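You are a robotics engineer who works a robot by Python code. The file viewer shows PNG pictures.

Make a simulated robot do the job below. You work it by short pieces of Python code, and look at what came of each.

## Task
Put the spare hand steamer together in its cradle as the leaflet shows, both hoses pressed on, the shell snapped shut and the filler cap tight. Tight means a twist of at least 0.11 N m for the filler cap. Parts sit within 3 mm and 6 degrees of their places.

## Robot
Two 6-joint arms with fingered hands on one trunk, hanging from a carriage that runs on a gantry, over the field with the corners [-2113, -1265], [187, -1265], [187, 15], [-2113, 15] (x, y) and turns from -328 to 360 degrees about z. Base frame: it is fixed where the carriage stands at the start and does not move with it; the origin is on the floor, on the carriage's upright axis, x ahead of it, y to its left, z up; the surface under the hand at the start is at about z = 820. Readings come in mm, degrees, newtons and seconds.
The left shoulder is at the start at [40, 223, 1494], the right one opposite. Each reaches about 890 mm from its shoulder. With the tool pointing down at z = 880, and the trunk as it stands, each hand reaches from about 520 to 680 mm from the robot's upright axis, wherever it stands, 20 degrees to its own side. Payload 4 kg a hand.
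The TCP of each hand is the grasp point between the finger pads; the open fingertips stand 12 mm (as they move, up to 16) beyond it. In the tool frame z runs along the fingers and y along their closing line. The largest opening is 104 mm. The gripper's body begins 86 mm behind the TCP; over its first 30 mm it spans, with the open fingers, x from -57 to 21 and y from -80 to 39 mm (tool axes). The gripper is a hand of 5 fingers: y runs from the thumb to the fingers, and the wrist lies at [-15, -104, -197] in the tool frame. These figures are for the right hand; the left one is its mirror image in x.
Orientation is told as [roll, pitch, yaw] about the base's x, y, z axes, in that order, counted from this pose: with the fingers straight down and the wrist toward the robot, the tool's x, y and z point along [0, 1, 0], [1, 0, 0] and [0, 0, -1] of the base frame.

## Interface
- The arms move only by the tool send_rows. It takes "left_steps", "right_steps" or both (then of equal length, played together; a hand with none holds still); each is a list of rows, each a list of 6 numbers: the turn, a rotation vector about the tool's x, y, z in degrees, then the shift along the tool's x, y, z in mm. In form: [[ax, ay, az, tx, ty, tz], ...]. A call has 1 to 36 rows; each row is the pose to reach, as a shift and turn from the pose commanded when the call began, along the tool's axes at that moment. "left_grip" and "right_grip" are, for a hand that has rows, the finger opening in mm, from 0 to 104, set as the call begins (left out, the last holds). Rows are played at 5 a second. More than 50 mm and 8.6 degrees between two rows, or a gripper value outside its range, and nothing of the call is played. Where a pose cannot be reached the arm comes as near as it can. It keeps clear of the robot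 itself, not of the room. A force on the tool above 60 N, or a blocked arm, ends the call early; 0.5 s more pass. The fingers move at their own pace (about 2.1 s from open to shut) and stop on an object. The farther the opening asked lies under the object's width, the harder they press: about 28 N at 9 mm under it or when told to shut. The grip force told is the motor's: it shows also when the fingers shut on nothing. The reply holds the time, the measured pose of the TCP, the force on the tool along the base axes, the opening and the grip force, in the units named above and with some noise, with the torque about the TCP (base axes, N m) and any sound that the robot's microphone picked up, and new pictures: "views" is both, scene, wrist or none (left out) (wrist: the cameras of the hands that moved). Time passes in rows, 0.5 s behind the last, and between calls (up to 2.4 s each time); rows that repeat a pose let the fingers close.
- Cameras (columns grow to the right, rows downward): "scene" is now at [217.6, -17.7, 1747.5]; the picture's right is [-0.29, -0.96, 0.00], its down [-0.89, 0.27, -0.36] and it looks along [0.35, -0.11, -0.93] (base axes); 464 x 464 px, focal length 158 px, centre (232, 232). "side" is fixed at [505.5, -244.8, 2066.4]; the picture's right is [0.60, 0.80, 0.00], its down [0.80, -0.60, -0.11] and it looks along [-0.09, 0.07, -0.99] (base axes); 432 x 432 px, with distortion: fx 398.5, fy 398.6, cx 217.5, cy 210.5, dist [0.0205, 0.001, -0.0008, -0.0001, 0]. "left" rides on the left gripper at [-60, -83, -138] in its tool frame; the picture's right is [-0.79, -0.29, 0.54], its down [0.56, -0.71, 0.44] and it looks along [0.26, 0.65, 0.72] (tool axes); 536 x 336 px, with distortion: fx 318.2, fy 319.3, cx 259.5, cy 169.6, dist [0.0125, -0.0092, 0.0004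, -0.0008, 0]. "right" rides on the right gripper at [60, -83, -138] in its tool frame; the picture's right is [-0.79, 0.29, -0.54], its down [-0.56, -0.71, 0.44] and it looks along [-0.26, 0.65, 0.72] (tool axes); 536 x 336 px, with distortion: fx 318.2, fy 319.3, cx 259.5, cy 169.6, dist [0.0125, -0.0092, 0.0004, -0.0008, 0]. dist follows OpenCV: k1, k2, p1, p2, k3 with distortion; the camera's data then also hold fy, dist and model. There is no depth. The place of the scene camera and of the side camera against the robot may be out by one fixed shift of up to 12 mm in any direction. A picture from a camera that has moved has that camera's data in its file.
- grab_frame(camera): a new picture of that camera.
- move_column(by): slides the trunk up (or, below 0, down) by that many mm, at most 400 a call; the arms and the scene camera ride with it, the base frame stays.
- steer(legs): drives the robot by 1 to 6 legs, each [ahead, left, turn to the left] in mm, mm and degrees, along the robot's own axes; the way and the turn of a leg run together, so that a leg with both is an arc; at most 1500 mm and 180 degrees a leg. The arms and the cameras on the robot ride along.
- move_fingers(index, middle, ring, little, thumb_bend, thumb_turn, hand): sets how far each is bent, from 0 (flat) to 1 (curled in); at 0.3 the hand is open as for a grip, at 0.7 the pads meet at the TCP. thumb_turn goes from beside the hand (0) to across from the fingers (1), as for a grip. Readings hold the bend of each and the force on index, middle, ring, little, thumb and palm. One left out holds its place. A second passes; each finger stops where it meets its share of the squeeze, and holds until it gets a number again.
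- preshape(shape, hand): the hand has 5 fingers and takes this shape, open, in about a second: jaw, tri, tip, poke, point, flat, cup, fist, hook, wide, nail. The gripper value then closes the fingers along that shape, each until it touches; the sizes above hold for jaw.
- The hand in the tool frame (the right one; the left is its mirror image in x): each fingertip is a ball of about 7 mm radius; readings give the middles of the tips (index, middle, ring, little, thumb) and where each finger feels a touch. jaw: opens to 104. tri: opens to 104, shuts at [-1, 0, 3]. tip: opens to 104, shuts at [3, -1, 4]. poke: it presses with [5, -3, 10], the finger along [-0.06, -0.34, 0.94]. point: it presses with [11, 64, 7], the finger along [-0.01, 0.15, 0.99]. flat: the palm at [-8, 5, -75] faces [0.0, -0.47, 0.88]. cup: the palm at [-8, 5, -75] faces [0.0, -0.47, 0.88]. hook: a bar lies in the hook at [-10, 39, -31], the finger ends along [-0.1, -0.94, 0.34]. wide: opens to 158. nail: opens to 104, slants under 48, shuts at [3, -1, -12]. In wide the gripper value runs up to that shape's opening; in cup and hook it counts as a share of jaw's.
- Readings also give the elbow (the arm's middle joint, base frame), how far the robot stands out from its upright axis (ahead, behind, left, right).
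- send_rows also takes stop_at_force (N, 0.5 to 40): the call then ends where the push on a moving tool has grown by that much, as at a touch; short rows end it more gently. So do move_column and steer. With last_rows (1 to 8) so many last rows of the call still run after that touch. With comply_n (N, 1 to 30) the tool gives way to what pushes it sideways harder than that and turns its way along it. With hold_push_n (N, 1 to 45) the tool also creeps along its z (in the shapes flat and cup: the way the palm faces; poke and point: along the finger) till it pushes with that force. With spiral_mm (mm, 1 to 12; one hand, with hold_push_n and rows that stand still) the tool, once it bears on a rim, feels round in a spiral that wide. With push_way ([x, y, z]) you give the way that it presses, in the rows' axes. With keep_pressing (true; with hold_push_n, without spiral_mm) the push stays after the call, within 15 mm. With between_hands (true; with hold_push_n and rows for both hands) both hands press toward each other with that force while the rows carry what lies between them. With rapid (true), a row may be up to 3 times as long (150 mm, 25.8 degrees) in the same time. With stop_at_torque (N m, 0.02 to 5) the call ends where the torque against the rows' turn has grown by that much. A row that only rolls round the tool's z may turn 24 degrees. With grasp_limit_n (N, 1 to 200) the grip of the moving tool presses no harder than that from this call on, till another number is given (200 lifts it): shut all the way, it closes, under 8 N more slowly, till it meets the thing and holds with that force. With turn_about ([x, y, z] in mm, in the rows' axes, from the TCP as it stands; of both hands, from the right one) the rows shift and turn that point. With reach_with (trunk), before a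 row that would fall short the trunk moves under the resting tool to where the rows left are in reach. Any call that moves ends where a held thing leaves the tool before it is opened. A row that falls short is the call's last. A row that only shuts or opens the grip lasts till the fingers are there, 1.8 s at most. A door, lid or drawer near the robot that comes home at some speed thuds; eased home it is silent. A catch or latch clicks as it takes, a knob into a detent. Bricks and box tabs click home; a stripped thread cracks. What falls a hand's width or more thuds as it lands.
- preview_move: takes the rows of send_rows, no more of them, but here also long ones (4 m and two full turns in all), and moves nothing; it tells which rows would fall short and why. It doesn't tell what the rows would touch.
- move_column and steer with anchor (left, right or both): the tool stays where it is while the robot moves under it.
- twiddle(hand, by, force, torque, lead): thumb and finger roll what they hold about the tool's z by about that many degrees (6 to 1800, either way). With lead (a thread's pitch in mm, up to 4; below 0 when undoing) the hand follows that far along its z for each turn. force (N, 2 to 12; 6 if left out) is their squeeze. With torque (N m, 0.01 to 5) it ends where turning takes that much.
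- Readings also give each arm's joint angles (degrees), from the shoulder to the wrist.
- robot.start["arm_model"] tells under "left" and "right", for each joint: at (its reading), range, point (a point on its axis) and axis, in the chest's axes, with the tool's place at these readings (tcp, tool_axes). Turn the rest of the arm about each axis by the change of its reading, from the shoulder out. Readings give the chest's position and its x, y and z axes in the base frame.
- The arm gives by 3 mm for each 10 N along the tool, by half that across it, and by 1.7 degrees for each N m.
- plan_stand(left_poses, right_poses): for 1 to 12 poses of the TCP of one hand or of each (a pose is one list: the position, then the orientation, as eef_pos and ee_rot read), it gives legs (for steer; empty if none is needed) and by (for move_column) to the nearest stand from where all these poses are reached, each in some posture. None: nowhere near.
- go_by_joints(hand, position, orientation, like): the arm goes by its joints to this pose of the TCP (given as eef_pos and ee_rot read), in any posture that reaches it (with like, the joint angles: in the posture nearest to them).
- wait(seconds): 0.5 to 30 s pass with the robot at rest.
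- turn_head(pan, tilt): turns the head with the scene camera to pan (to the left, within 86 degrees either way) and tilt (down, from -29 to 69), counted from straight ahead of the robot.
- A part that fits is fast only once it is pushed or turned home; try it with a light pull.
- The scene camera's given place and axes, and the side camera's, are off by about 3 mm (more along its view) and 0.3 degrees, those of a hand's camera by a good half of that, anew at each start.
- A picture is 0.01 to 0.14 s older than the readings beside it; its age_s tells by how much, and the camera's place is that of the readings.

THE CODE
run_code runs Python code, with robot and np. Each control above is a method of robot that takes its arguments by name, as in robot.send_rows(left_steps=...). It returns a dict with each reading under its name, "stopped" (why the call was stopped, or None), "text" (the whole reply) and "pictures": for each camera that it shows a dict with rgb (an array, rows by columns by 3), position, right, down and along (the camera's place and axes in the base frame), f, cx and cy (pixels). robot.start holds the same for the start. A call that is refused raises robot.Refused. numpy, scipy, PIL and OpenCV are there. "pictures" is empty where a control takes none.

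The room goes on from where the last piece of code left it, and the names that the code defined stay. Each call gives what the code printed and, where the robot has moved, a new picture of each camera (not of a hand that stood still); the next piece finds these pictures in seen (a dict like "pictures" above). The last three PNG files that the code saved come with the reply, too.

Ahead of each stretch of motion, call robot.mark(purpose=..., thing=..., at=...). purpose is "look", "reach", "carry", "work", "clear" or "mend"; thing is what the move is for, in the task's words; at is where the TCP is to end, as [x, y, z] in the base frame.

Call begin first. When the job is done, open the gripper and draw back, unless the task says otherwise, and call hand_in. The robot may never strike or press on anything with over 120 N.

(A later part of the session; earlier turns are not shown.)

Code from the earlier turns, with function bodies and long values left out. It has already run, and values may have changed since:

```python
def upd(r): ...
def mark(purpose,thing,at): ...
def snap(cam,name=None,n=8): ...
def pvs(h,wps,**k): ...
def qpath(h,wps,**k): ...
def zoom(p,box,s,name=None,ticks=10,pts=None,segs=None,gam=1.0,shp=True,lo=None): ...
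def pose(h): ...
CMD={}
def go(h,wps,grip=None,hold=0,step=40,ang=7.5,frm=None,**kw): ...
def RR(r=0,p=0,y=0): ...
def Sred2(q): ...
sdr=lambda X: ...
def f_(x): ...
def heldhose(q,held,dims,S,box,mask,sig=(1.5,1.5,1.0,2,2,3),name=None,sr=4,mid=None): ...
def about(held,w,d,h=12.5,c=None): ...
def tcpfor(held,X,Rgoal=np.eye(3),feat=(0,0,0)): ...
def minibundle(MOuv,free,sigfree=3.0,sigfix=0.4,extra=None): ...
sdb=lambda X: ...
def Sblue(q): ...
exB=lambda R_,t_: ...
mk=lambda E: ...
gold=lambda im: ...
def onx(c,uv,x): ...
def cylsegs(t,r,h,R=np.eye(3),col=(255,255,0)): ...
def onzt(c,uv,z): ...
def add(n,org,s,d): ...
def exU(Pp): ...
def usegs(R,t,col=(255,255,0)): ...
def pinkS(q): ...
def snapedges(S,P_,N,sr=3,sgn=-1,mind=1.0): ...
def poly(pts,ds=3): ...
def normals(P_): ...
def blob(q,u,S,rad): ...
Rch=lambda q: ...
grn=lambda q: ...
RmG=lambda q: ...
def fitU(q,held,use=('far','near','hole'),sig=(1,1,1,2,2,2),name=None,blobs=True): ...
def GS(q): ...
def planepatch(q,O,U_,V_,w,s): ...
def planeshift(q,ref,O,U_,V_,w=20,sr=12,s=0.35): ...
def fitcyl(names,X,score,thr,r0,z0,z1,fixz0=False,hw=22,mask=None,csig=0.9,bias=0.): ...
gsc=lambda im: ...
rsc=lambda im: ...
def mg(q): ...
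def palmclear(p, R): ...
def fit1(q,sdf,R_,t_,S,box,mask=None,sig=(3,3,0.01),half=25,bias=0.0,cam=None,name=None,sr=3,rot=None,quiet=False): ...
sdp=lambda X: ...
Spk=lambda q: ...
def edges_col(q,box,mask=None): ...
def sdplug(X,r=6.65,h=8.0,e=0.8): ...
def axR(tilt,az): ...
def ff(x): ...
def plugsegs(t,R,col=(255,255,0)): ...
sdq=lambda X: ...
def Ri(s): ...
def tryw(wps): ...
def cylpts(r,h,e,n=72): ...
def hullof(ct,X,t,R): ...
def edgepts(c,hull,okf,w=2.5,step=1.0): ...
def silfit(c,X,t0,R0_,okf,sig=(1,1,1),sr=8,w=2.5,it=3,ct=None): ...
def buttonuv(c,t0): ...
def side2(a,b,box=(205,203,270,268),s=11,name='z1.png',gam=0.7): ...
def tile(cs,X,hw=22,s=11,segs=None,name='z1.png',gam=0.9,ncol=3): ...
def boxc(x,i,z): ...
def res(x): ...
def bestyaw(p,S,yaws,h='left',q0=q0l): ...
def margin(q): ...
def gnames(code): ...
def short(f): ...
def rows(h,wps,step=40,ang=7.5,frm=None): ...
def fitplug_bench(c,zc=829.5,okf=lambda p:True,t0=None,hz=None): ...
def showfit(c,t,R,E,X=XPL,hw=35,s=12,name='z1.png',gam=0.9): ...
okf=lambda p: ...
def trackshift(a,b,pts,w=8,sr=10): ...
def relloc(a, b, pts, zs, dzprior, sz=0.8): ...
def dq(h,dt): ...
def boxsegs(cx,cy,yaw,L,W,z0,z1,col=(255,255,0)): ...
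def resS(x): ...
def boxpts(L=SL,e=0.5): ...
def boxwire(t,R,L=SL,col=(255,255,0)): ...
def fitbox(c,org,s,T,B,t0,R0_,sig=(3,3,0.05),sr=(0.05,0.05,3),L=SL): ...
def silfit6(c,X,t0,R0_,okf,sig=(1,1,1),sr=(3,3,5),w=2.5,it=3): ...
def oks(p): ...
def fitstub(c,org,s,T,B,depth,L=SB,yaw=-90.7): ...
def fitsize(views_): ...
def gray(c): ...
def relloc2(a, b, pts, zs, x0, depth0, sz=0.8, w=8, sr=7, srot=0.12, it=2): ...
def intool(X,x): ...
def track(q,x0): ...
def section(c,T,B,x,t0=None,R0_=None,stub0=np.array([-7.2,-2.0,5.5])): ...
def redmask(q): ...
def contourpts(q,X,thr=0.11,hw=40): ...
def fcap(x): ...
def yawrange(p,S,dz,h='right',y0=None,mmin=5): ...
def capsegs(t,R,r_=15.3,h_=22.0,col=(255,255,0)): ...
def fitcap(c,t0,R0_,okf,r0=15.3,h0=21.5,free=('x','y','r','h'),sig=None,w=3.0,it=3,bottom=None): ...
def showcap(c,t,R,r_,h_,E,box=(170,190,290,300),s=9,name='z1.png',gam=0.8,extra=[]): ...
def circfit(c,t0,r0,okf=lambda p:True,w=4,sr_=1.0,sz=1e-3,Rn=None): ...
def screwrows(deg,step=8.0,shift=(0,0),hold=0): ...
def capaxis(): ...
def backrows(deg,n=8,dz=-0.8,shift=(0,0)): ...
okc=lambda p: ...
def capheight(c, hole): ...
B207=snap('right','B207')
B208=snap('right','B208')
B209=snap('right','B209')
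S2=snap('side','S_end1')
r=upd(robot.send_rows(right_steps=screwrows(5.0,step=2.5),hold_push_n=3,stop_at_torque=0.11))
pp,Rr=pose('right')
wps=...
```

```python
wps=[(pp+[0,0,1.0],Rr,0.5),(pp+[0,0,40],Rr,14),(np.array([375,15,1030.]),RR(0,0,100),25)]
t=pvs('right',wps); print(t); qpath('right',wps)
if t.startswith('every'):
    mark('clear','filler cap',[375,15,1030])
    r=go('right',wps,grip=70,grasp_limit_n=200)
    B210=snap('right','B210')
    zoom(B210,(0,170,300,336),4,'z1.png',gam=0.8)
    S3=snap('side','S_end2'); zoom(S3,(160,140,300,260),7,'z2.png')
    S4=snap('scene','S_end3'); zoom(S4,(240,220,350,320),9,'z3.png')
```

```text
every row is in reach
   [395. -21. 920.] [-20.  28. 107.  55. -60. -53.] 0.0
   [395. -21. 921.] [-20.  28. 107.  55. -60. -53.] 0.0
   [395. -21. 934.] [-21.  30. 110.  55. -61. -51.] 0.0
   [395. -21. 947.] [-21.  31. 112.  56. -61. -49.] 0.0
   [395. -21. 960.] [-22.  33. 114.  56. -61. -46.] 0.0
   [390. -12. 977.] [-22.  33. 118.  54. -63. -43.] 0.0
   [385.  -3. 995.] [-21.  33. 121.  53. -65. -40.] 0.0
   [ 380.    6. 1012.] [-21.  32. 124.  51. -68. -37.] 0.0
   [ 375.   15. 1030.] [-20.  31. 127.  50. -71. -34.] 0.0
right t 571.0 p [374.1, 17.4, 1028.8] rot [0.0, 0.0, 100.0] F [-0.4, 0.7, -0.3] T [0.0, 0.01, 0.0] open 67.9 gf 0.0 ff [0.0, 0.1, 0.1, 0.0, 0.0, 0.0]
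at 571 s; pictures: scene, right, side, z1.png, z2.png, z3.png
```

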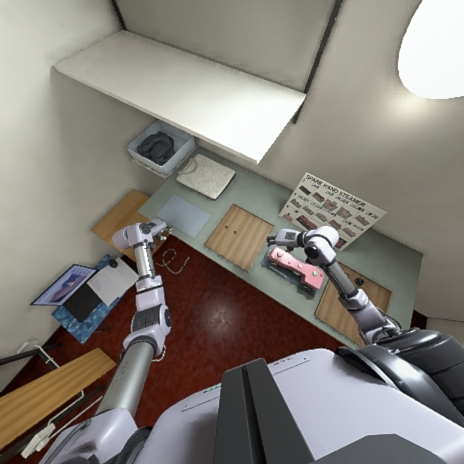

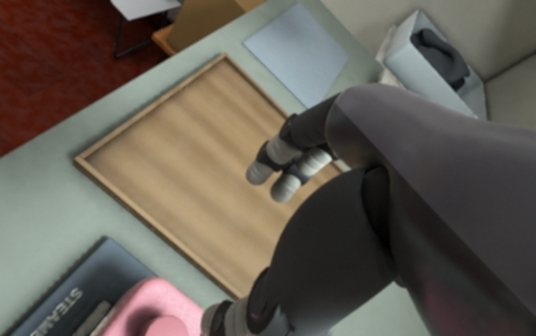

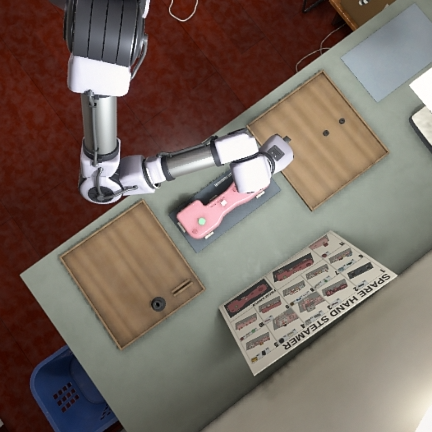

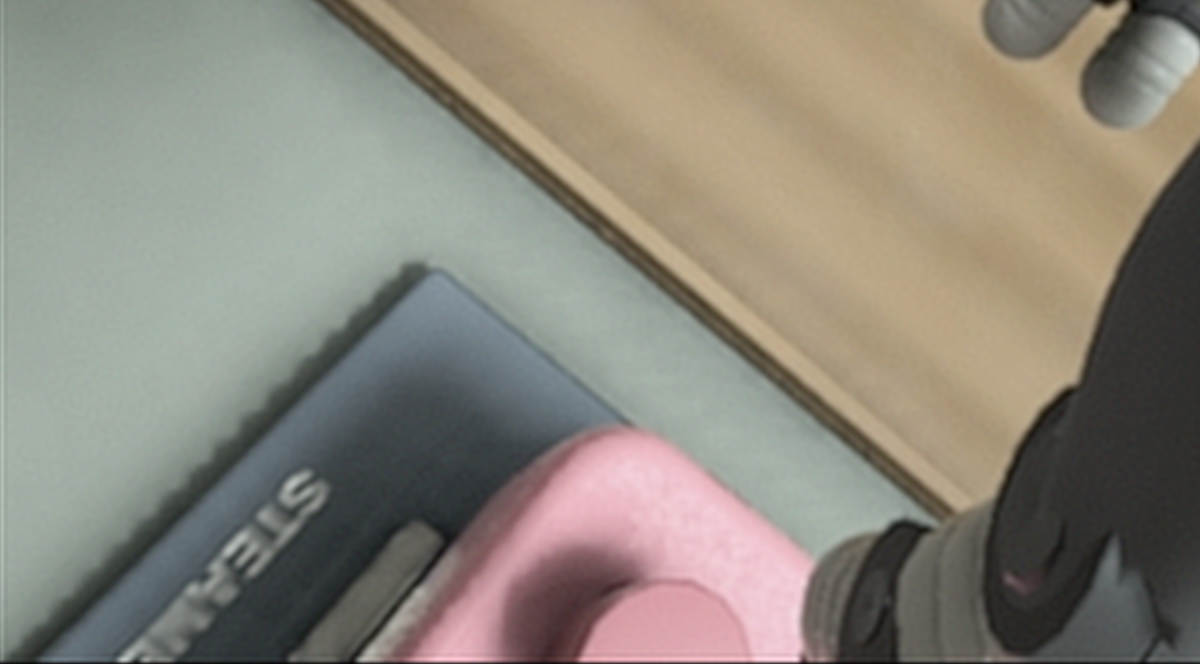

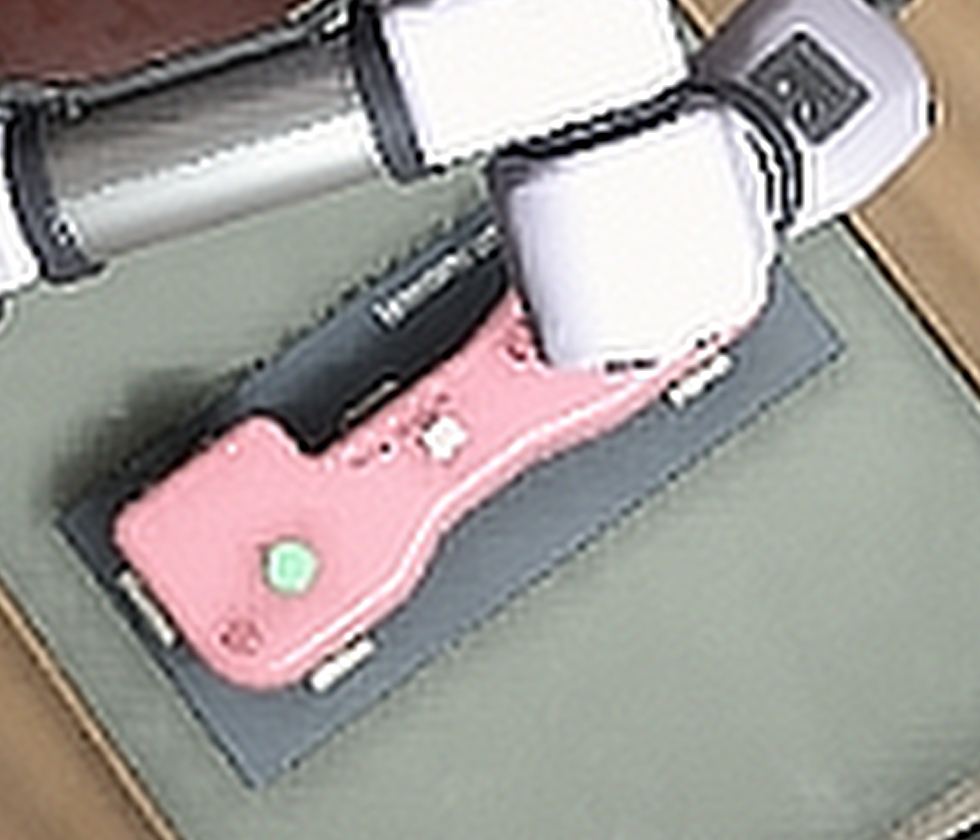

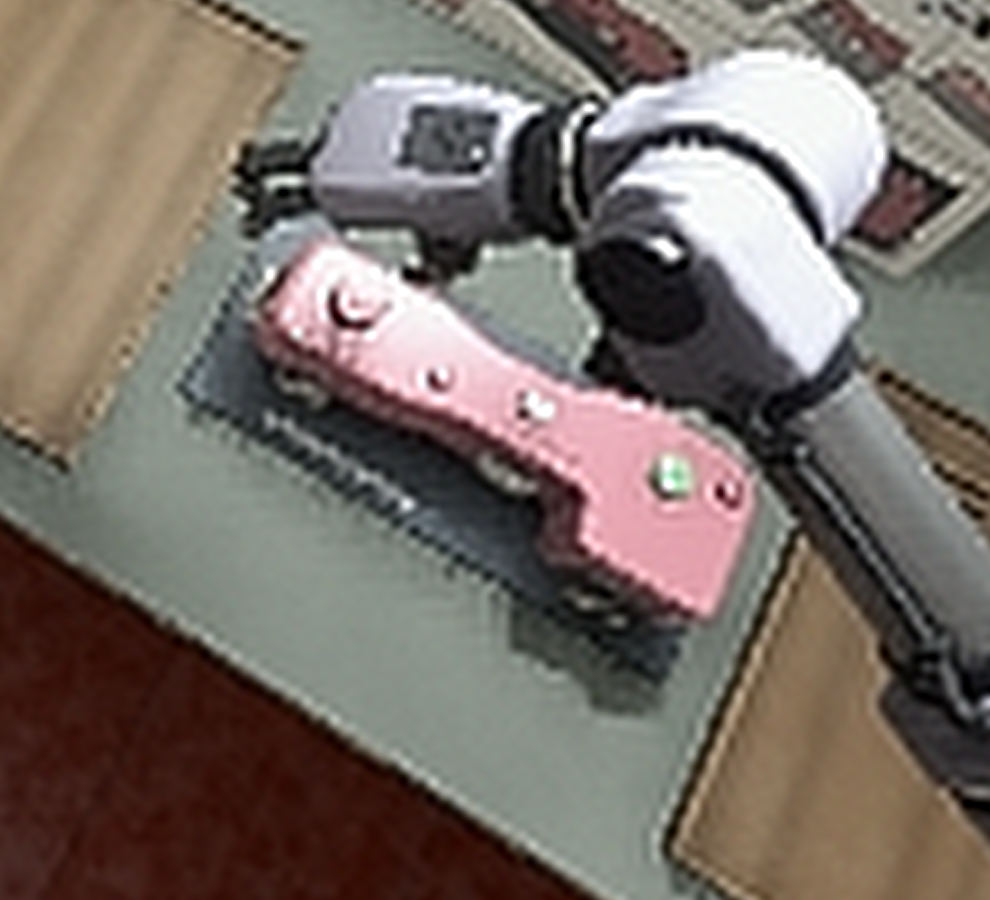

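```python
from PIL import Image
for c in ['scene','side','right']:
    r=robot.grab_frame(camera=c)
    im=Image.fromarray(r['pictures'][c]['rgb'])
    im=im.resize((im.width*2,im.height*2),Image.LANCZOS)
    im.save(f'final_{c}.png')
print(r['text'][:1500])
```

```text
taken
at 571 s; pictures: final_scene.png, final_side.png, final_right.png
```

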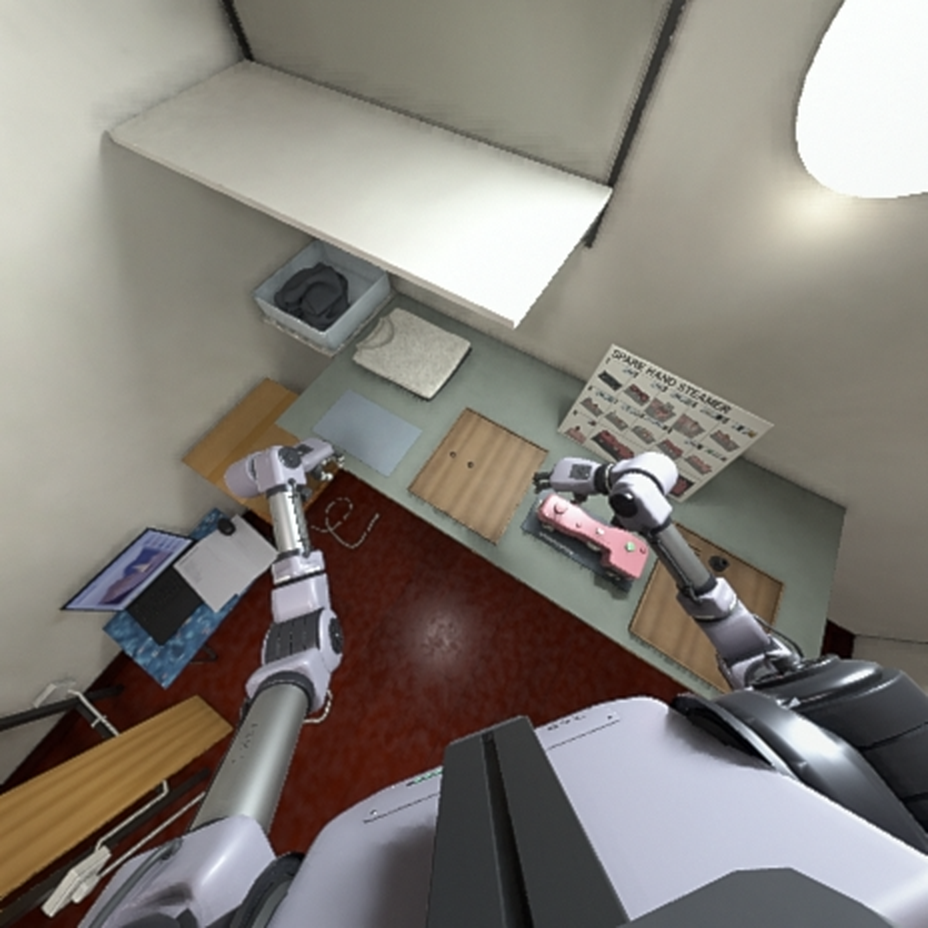

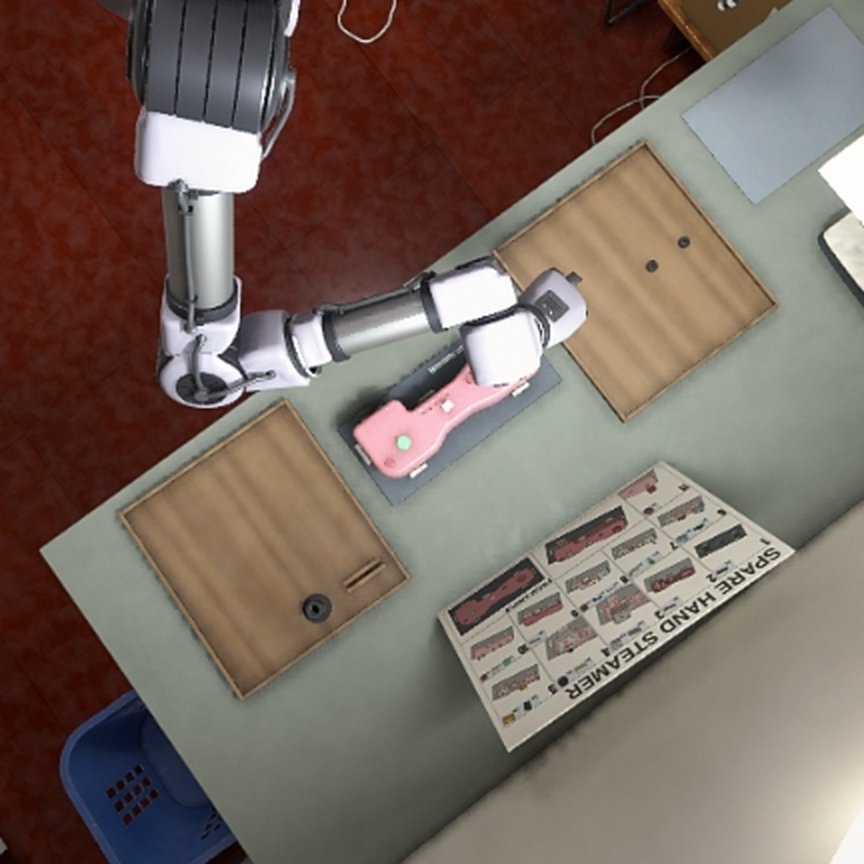

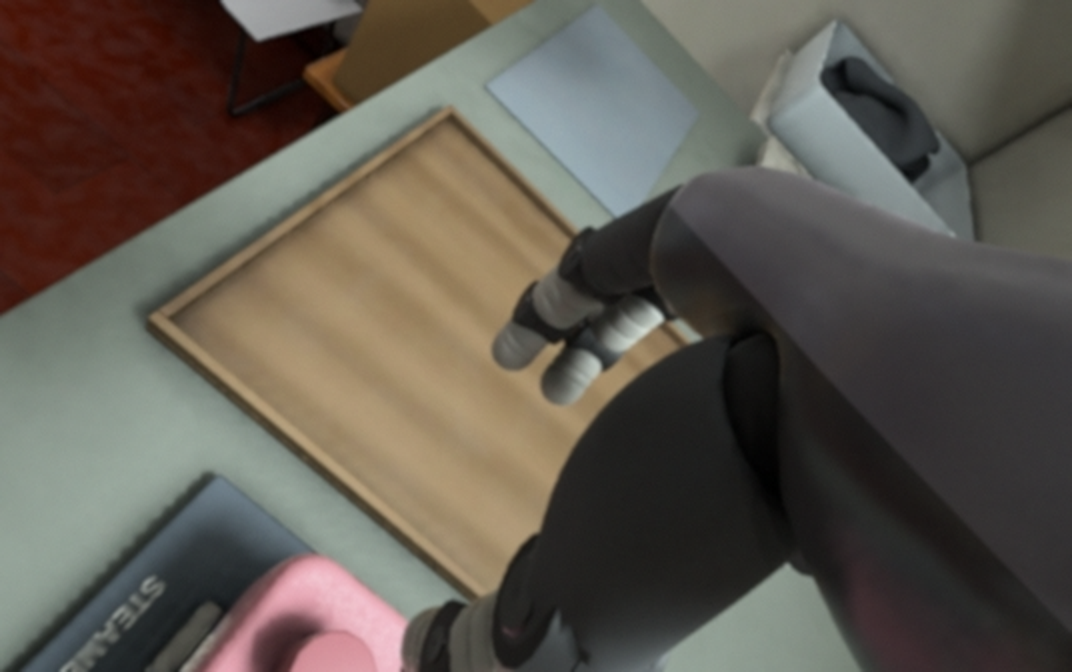

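Request:
hand_in()

```text
Handed in.
```

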